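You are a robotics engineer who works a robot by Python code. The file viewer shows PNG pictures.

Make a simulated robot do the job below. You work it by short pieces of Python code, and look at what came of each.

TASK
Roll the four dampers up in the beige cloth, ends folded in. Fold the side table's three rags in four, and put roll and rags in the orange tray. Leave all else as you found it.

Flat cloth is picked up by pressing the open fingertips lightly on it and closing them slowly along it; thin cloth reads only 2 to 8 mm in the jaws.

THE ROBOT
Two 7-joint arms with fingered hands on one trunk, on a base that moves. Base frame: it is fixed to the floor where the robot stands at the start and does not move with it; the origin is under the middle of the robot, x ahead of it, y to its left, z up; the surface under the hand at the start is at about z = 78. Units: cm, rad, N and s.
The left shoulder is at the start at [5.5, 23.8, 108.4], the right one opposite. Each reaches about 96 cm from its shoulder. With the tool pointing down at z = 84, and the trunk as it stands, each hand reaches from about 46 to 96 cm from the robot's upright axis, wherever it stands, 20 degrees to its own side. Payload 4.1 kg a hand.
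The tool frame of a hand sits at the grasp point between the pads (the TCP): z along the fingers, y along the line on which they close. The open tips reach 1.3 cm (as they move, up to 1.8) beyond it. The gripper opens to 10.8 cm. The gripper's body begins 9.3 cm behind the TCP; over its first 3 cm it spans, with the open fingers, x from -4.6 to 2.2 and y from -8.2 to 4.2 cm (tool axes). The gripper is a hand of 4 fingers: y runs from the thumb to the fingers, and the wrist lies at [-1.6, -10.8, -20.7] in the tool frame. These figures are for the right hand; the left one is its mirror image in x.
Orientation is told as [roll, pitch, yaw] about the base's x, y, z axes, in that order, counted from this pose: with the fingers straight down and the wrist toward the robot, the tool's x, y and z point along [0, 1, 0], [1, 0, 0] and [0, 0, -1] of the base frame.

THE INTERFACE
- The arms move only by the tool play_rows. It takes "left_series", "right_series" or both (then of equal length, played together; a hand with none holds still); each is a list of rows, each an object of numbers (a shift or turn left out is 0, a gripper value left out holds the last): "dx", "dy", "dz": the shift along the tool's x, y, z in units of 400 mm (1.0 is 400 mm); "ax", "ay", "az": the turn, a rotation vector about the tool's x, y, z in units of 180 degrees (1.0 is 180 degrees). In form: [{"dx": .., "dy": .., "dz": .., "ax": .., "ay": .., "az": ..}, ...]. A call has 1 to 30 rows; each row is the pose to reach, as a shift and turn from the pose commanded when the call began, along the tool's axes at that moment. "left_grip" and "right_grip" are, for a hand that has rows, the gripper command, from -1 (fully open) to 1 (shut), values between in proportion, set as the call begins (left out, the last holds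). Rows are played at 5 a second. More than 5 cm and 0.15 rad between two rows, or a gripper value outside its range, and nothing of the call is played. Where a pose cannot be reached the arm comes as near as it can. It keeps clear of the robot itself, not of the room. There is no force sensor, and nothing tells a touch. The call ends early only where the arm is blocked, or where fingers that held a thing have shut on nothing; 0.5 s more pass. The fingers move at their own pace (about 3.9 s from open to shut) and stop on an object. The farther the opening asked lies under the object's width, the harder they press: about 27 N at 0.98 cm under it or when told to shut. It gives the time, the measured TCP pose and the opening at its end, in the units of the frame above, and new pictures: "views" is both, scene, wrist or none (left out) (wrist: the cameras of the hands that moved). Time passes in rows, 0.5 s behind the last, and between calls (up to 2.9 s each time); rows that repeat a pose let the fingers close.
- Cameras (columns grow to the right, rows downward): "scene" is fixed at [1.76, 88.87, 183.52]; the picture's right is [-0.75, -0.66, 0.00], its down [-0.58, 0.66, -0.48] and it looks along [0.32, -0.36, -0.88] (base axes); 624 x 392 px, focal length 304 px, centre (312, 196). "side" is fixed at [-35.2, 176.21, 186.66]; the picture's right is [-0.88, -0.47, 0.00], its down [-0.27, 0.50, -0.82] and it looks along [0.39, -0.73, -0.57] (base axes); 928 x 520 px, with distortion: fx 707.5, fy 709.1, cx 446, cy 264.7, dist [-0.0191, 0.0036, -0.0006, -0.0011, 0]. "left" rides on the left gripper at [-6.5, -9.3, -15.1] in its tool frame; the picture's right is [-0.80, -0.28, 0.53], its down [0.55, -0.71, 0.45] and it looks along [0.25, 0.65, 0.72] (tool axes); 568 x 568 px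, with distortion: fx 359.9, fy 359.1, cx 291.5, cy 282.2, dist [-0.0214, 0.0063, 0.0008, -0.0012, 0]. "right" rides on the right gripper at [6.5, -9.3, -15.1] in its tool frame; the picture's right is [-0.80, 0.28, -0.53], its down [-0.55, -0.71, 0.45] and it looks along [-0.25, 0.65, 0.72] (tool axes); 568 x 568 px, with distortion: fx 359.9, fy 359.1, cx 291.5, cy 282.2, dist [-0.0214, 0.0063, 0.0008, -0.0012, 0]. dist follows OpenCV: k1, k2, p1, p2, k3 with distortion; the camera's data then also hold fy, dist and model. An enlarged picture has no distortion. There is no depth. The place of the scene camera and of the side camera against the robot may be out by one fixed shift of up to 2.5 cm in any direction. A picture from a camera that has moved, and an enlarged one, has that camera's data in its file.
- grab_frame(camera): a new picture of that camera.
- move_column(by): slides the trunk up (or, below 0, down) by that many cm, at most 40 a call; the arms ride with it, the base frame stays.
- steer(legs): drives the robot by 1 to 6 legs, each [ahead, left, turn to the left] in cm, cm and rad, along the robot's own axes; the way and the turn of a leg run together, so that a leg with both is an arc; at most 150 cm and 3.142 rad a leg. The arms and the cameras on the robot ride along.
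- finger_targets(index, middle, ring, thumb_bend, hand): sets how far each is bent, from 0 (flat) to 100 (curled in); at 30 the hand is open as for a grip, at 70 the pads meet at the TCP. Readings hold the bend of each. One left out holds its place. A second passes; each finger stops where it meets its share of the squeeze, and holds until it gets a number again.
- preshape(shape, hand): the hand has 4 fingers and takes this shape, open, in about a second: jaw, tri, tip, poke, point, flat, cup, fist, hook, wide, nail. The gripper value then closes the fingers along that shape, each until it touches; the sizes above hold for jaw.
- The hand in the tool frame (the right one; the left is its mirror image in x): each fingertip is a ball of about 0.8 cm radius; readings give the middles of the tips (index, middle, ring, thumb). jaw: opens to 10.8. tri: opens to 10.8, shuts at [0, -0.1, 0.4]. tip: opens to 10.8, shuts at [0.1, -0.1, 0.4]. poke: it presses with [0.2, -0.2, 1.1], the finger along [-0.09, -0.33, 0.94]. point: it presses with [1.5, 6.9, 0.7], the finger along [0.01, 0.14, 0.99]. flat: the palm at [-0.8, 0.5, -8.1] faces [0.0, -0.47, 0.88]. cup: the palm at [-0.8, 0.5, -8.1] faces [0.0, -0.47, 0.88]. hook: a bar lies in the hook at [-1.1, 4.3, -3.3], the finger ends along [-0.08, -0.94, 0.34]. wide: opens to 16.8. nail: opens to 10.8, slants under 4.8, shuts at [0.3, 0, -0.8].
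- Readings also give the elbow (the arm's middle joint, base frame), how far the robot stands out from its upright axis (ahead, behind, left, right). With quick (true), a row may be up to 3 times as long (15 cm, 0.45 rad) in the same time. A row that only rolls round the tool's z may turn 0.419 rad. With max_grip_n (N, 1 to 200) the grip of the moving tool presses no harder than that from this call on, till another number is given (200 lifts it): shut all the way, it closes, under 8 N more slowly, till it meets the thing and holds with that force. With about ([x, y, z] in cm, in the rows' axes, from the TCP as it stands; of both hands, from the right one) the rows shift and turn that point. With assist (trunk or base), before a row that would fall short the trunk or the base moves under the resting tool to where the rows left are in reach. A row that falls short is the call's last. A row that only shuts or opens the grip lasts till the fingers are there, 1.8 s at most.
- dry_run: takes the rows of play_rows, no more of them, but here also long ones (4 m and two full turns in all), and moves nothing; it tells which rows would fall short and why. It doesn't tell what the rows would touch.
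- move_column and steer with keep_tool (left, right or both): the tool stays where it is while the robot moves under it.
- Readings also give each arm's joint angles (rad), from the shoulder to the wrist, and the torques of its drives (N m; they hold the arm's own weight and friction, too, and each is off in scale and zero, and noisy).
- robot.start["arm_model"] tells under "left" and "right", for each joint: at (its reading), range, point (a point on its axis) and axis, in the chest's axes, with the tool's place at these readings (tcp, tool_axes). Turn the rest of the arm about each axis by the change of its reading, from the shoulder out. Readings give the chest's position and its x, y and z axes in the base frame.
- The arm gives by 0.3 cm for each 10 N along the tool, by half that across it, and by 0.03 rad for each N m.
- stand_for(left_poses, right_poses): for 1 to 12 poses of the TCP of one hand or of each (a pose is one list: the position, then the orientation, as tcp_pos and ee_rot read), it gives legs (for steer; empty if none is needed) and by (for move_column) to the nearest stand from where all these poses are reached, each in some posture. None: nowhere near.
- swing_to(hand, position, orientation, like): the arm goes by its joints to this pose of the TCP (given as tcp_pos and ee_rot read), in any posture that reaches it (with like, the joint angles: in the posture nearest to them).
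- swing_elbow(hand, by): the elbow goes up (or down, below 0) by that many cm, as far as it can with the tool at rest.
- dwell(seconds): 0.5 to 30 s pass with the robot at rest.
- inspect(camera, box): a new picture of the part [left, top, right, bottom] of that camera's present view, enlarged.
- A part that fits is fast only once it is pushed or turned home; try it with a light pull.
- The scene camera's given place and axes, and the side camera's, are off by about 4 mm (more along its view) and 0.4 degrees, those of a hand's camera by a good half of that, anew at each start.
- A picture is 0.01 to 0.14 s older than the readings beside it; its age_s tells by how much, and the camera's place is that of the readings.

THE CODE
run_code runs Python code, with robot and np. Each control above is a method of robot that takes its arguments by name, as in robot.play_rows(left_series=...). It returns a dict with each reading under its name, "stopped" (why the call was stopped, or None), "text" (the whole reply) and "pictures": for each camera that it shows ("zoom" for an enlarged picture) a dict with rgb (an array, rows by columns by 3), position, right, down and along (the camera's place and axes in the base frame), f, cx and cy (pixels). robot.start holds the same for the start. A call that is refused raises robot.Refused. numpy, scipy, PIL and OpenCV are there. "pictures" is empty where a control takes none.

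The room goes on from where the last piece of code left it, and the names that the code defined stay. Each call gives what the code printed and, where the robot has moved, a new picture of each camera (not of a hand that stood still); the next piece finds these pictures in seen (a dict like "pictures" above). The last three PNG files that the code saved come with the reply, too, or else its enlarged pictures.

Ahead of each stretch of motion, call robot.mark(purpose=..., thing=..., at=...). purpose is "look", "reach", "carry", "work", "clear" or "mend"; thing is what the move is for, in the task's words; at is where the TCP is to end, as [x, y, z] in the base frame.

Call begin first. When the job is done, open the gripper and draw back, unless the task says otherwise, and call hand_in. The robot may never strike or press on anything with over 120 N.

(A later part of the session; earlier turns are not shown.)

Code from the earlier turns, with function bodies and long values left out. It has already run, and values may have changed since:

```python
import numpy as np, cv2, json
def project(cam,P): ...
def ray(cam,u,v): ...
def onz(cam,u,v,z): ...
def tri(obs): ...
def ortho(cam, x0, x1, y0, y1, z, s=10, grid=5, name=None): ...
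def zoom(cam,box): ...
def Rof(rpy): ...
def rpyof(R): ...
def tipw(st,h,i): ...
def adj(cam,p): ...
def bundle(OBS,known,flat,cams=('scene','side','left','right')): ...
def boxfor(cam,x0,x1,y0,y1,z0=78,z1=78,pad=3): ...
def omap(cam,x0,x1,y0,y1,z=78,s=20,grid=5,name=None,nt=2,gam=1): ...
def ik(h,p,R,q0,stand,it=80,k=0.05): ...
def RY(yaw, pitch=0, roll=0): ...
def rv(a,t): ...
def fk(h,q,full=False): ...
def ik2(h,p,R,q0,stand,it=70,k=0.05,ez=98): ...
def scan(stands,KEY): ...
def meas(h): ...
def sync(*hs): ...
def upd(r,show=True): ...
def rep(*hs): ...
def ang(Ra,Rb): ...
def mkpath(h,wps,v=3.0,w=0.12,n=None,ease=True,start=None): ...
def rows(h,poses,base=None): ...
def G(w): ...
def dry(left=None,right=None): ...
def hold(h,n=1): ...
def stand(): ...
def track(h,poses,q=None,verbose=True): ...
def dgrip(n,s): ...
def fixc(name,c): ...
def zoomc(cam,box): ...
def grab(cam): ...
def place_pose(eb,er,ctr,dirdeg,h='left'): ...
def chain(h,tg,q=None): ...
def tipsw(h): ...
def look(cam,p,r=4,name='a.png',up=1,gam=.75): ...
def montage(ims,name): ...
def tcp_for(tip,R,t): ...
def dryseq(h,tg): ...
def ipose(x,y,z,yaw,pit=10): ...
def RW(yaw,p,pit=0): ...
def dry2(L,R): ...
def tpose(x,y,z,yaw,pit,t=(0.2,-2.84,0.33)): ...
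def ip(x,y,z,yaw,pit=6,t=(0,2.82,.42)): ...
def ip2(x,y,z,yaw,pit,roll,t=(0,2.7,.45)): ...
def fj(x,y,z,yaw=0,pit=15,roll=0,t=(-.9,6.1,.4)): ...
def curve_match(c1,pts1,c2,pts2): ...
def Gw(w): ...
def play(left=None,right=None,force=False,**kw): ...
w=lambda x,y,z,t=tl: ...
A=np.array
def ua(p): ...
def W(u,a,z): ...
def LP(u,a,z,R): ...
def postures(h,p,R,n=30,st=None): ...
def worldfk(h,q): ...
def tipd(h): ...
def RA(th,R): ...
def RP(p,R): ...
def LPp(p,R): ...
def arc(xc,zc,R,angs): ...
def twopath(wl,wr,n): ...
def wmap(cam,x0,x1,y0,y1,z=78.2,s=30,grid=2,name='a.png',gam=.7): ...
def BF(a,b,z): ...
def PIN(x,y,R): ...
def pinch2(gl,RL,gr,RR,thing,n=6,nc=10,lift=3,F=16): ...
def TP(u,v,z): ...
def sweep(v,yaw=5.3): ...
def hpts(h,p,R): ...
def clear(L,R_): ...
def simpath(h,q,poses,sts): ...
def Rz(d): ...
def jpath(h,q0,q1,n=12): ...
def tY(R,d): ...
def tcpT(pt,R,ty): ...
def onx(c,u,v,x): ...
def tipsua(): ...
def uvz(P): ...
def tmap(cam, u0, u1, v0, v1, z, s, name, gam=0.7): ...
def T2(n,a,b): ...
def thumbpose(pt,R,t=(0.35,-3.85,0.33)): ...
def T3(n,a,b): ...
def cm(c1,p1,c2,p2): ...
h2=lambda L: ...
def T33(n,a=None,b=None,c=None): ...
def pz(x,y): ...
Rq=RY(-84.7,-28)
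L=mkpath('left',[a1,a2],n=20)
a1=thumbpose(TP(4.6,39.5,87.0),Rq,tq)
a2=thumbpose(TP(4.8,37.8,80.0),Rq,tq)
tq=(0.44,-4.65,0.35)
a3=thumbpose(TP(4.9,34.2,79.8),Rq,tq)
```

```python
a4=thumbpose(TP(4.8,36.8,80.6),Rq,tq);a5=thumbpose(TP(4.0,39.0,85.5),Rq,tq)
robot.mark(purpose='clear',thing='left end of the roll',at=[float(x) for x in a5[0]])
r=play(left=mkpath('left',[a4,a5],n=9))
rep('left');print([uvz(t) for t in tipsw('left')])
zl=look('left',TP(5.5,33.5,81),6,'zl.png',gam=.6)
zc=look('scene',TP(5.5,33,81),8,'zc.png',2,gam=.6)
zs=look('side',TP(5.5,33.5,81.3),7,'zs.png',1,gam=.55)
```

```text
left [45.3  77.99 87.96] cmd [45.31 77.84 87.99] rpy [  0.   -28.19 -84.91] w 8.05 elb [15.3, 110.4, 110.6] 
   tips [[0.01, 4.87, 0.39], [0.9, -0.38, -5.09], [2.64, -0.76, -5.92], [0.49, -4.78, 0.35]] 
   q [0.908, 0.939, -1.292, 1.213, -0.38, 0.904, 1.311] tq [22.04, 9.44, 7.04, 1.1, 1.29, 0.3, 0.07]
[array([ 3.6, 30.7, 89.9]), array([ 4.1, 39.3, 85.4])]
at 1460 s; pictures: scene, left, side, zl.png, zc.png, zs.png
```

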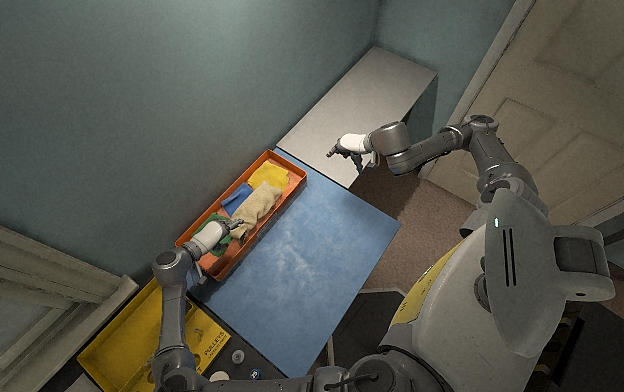

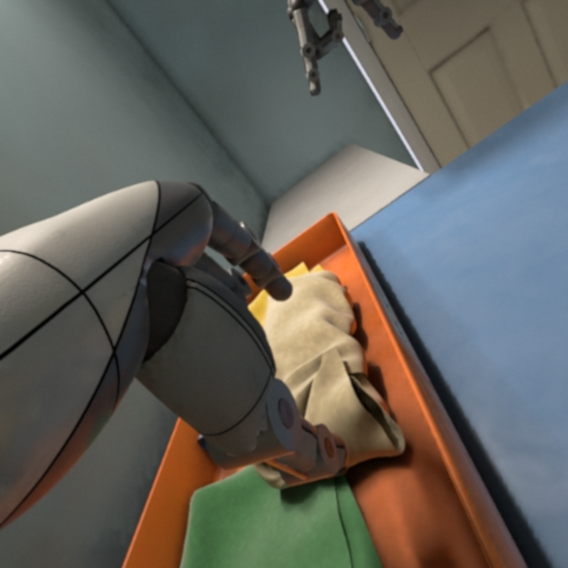

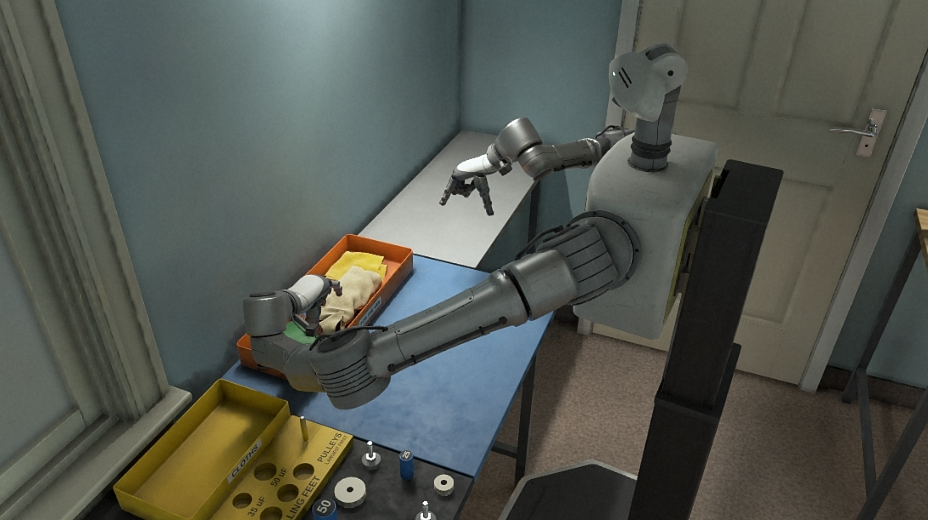

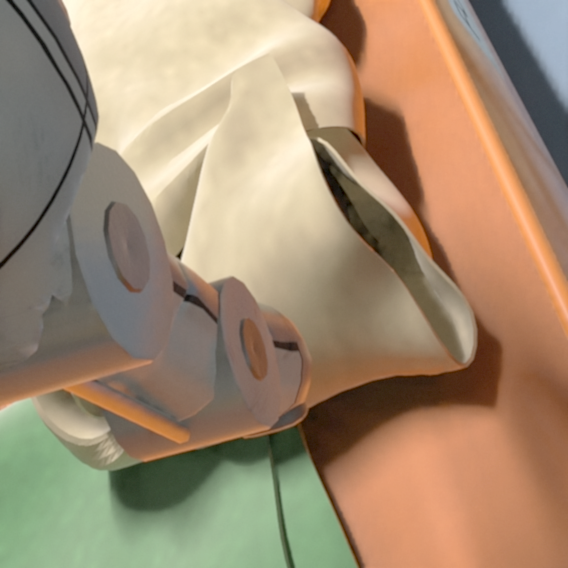

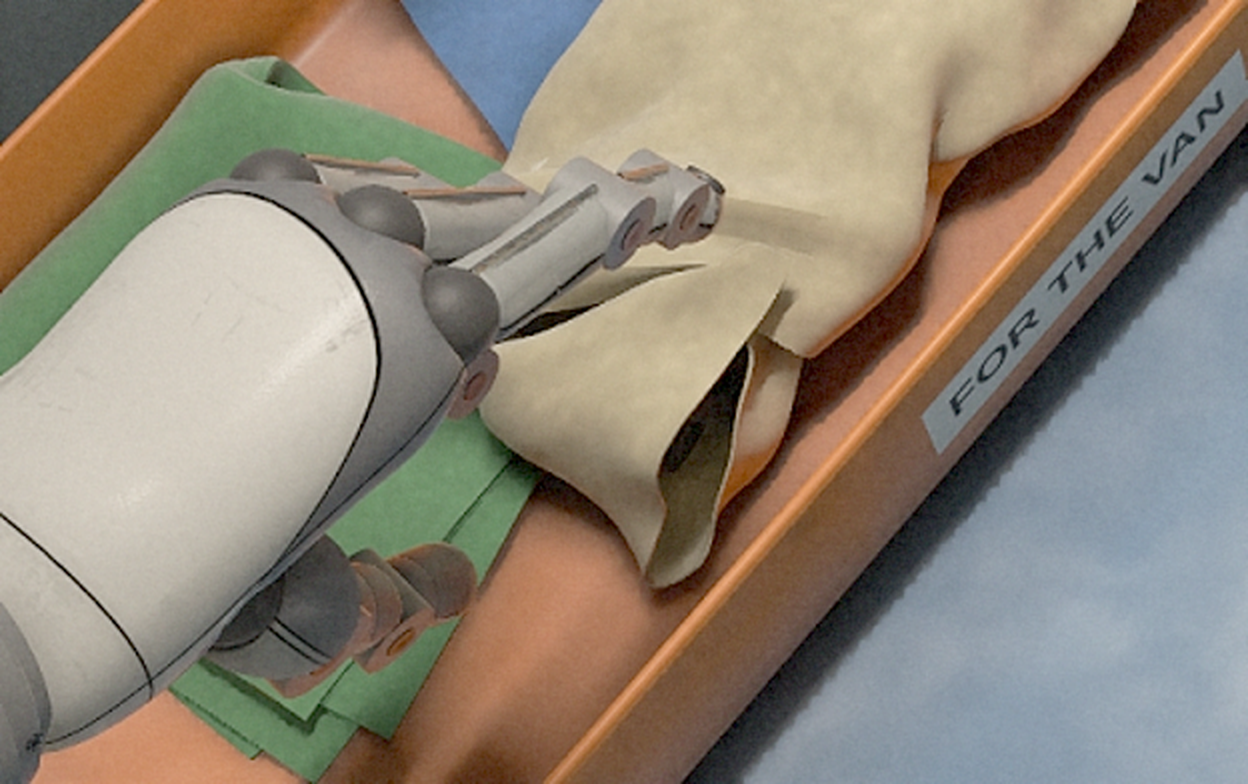

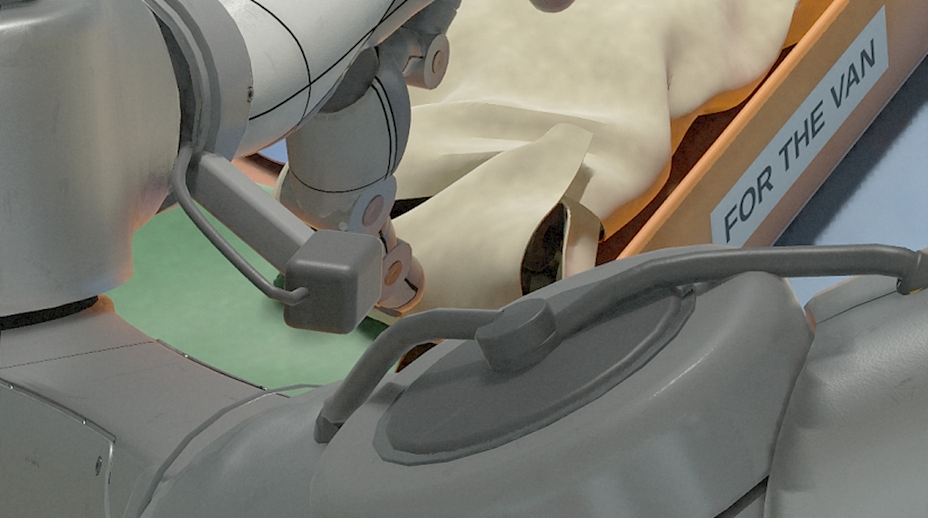

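```python
pl=A([35,82,99])
robot.mark(purpose='clear',thing='roll and rags in the orange tray',at=[float(x) for x in pl])
r=play(left=mkpath('left',[(A([43,79.5,94]),RY(-76,-20)),(pl,RY(-58,-6))],n=14),left_grip=-1)
rep('left')
zl=look('left',TP(5.5,33,81),7,'zl.png',gam=.6)
zs=look('side',TP(9,27,80),15,'zs.png',1,gam=.6)
zr=look('right',TP(7,20,81),15,'zr.png',1,gam=.7)
```

```text
left [35.03 82.17 98.98] cmd [35. 82. 99.] rpy [  0.    -6.19 -57.87] w 10.45 elb [9.2, 116.9, 132.3] 
   tips [[0.09, 6.12, 0.29], [0.9, -0.38, -5.09], [2.64, -0.76, -5.92], [0.69, -6.07, 0.18]] 
   q [1.531, 1.412, -1.878, 1.943, -0.988, 0.339, 2.485] tq [16.99, 4.89, 7.44, -1.26, 1.27, -0.9, -0.07]
at 1464 s; pictures: scene, left, side, zl.png, zs.png, zr.png
```

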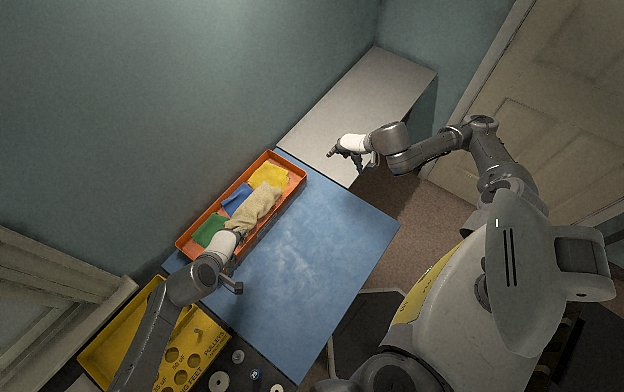

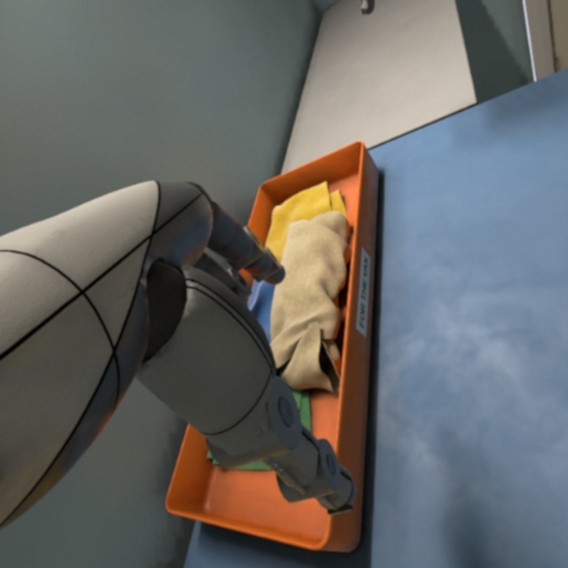

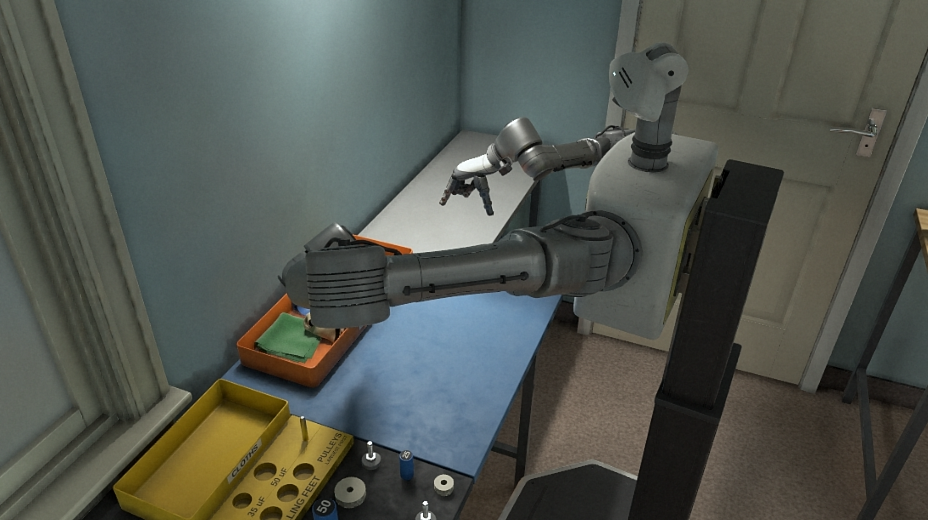

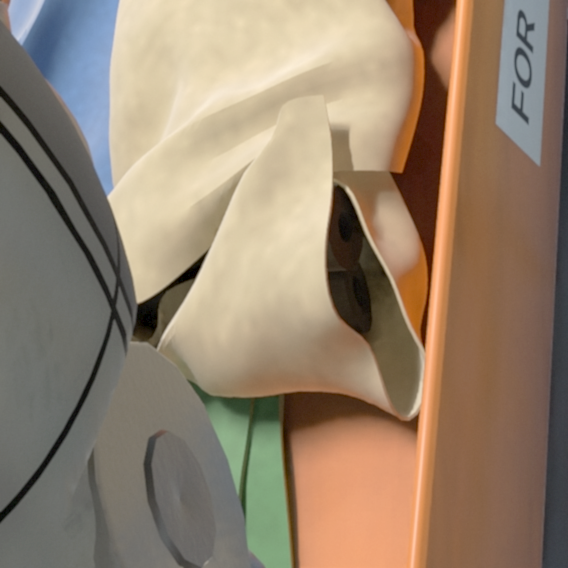

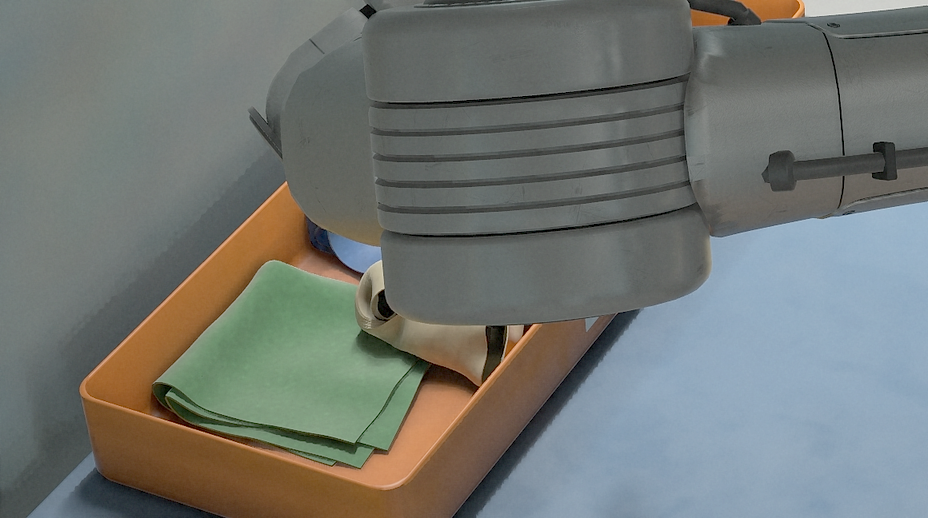

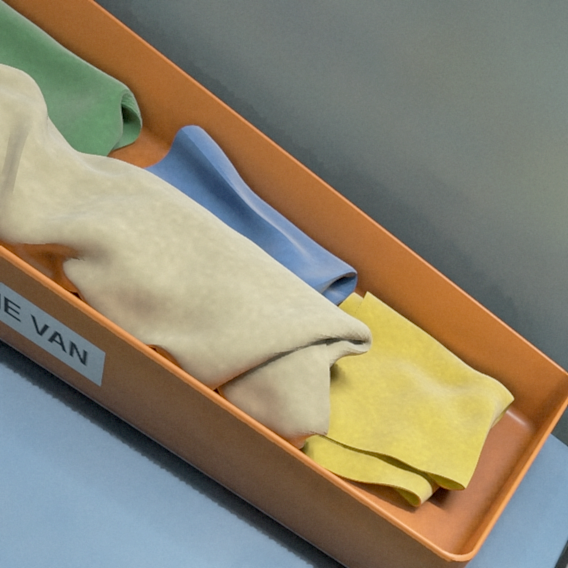

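```python
zl=look('left',TP(8.5,34,81),3.5,'zl.png',gam=.45)
zs=look('side',TP(8.5,35,80.5),4,'zs.png',1,gam=.45)
for n,p in [('D1 end',TP(8.6,33,80)),('axis 34',TP(8.6,34,80)),('axis 35',TP(8.6,35,80)),('z81',TP(8.6,35,81))]:
    print(n,project(zl,p)[0],project(zs,p)[0])
```

```text
D1 end [334.63 247.71] [503.48 235.08]
axis 34 [323.8  313.23] [485.37 255.31]
axis 35 [312.7  380.43] [467.1  275.72]
z81 [273.07 357.09] [463.54 248.98]
at 1464 s; pictures: zl.png, zs.png
```

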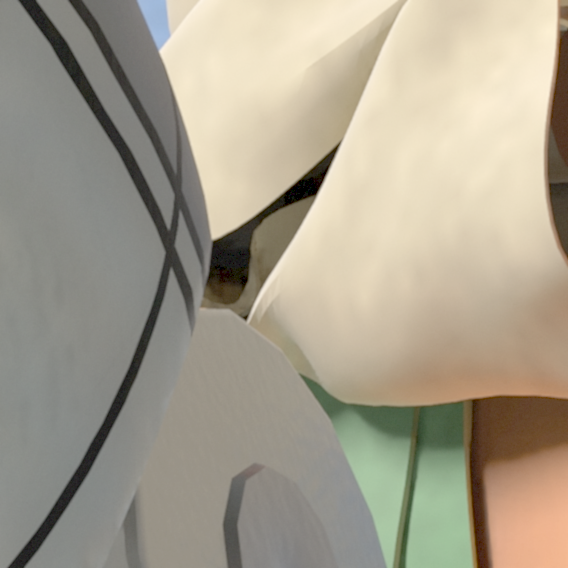

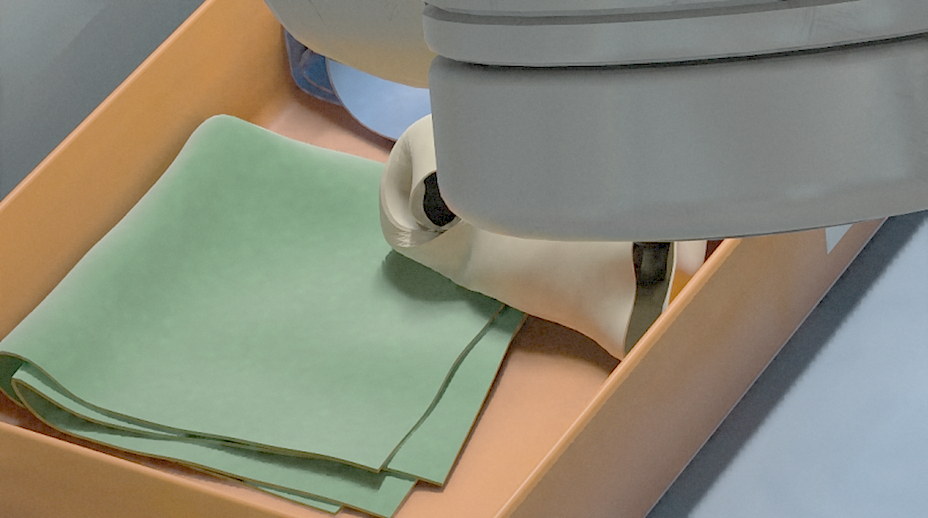

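Request:
hand_in()

```text
Handed in.
```

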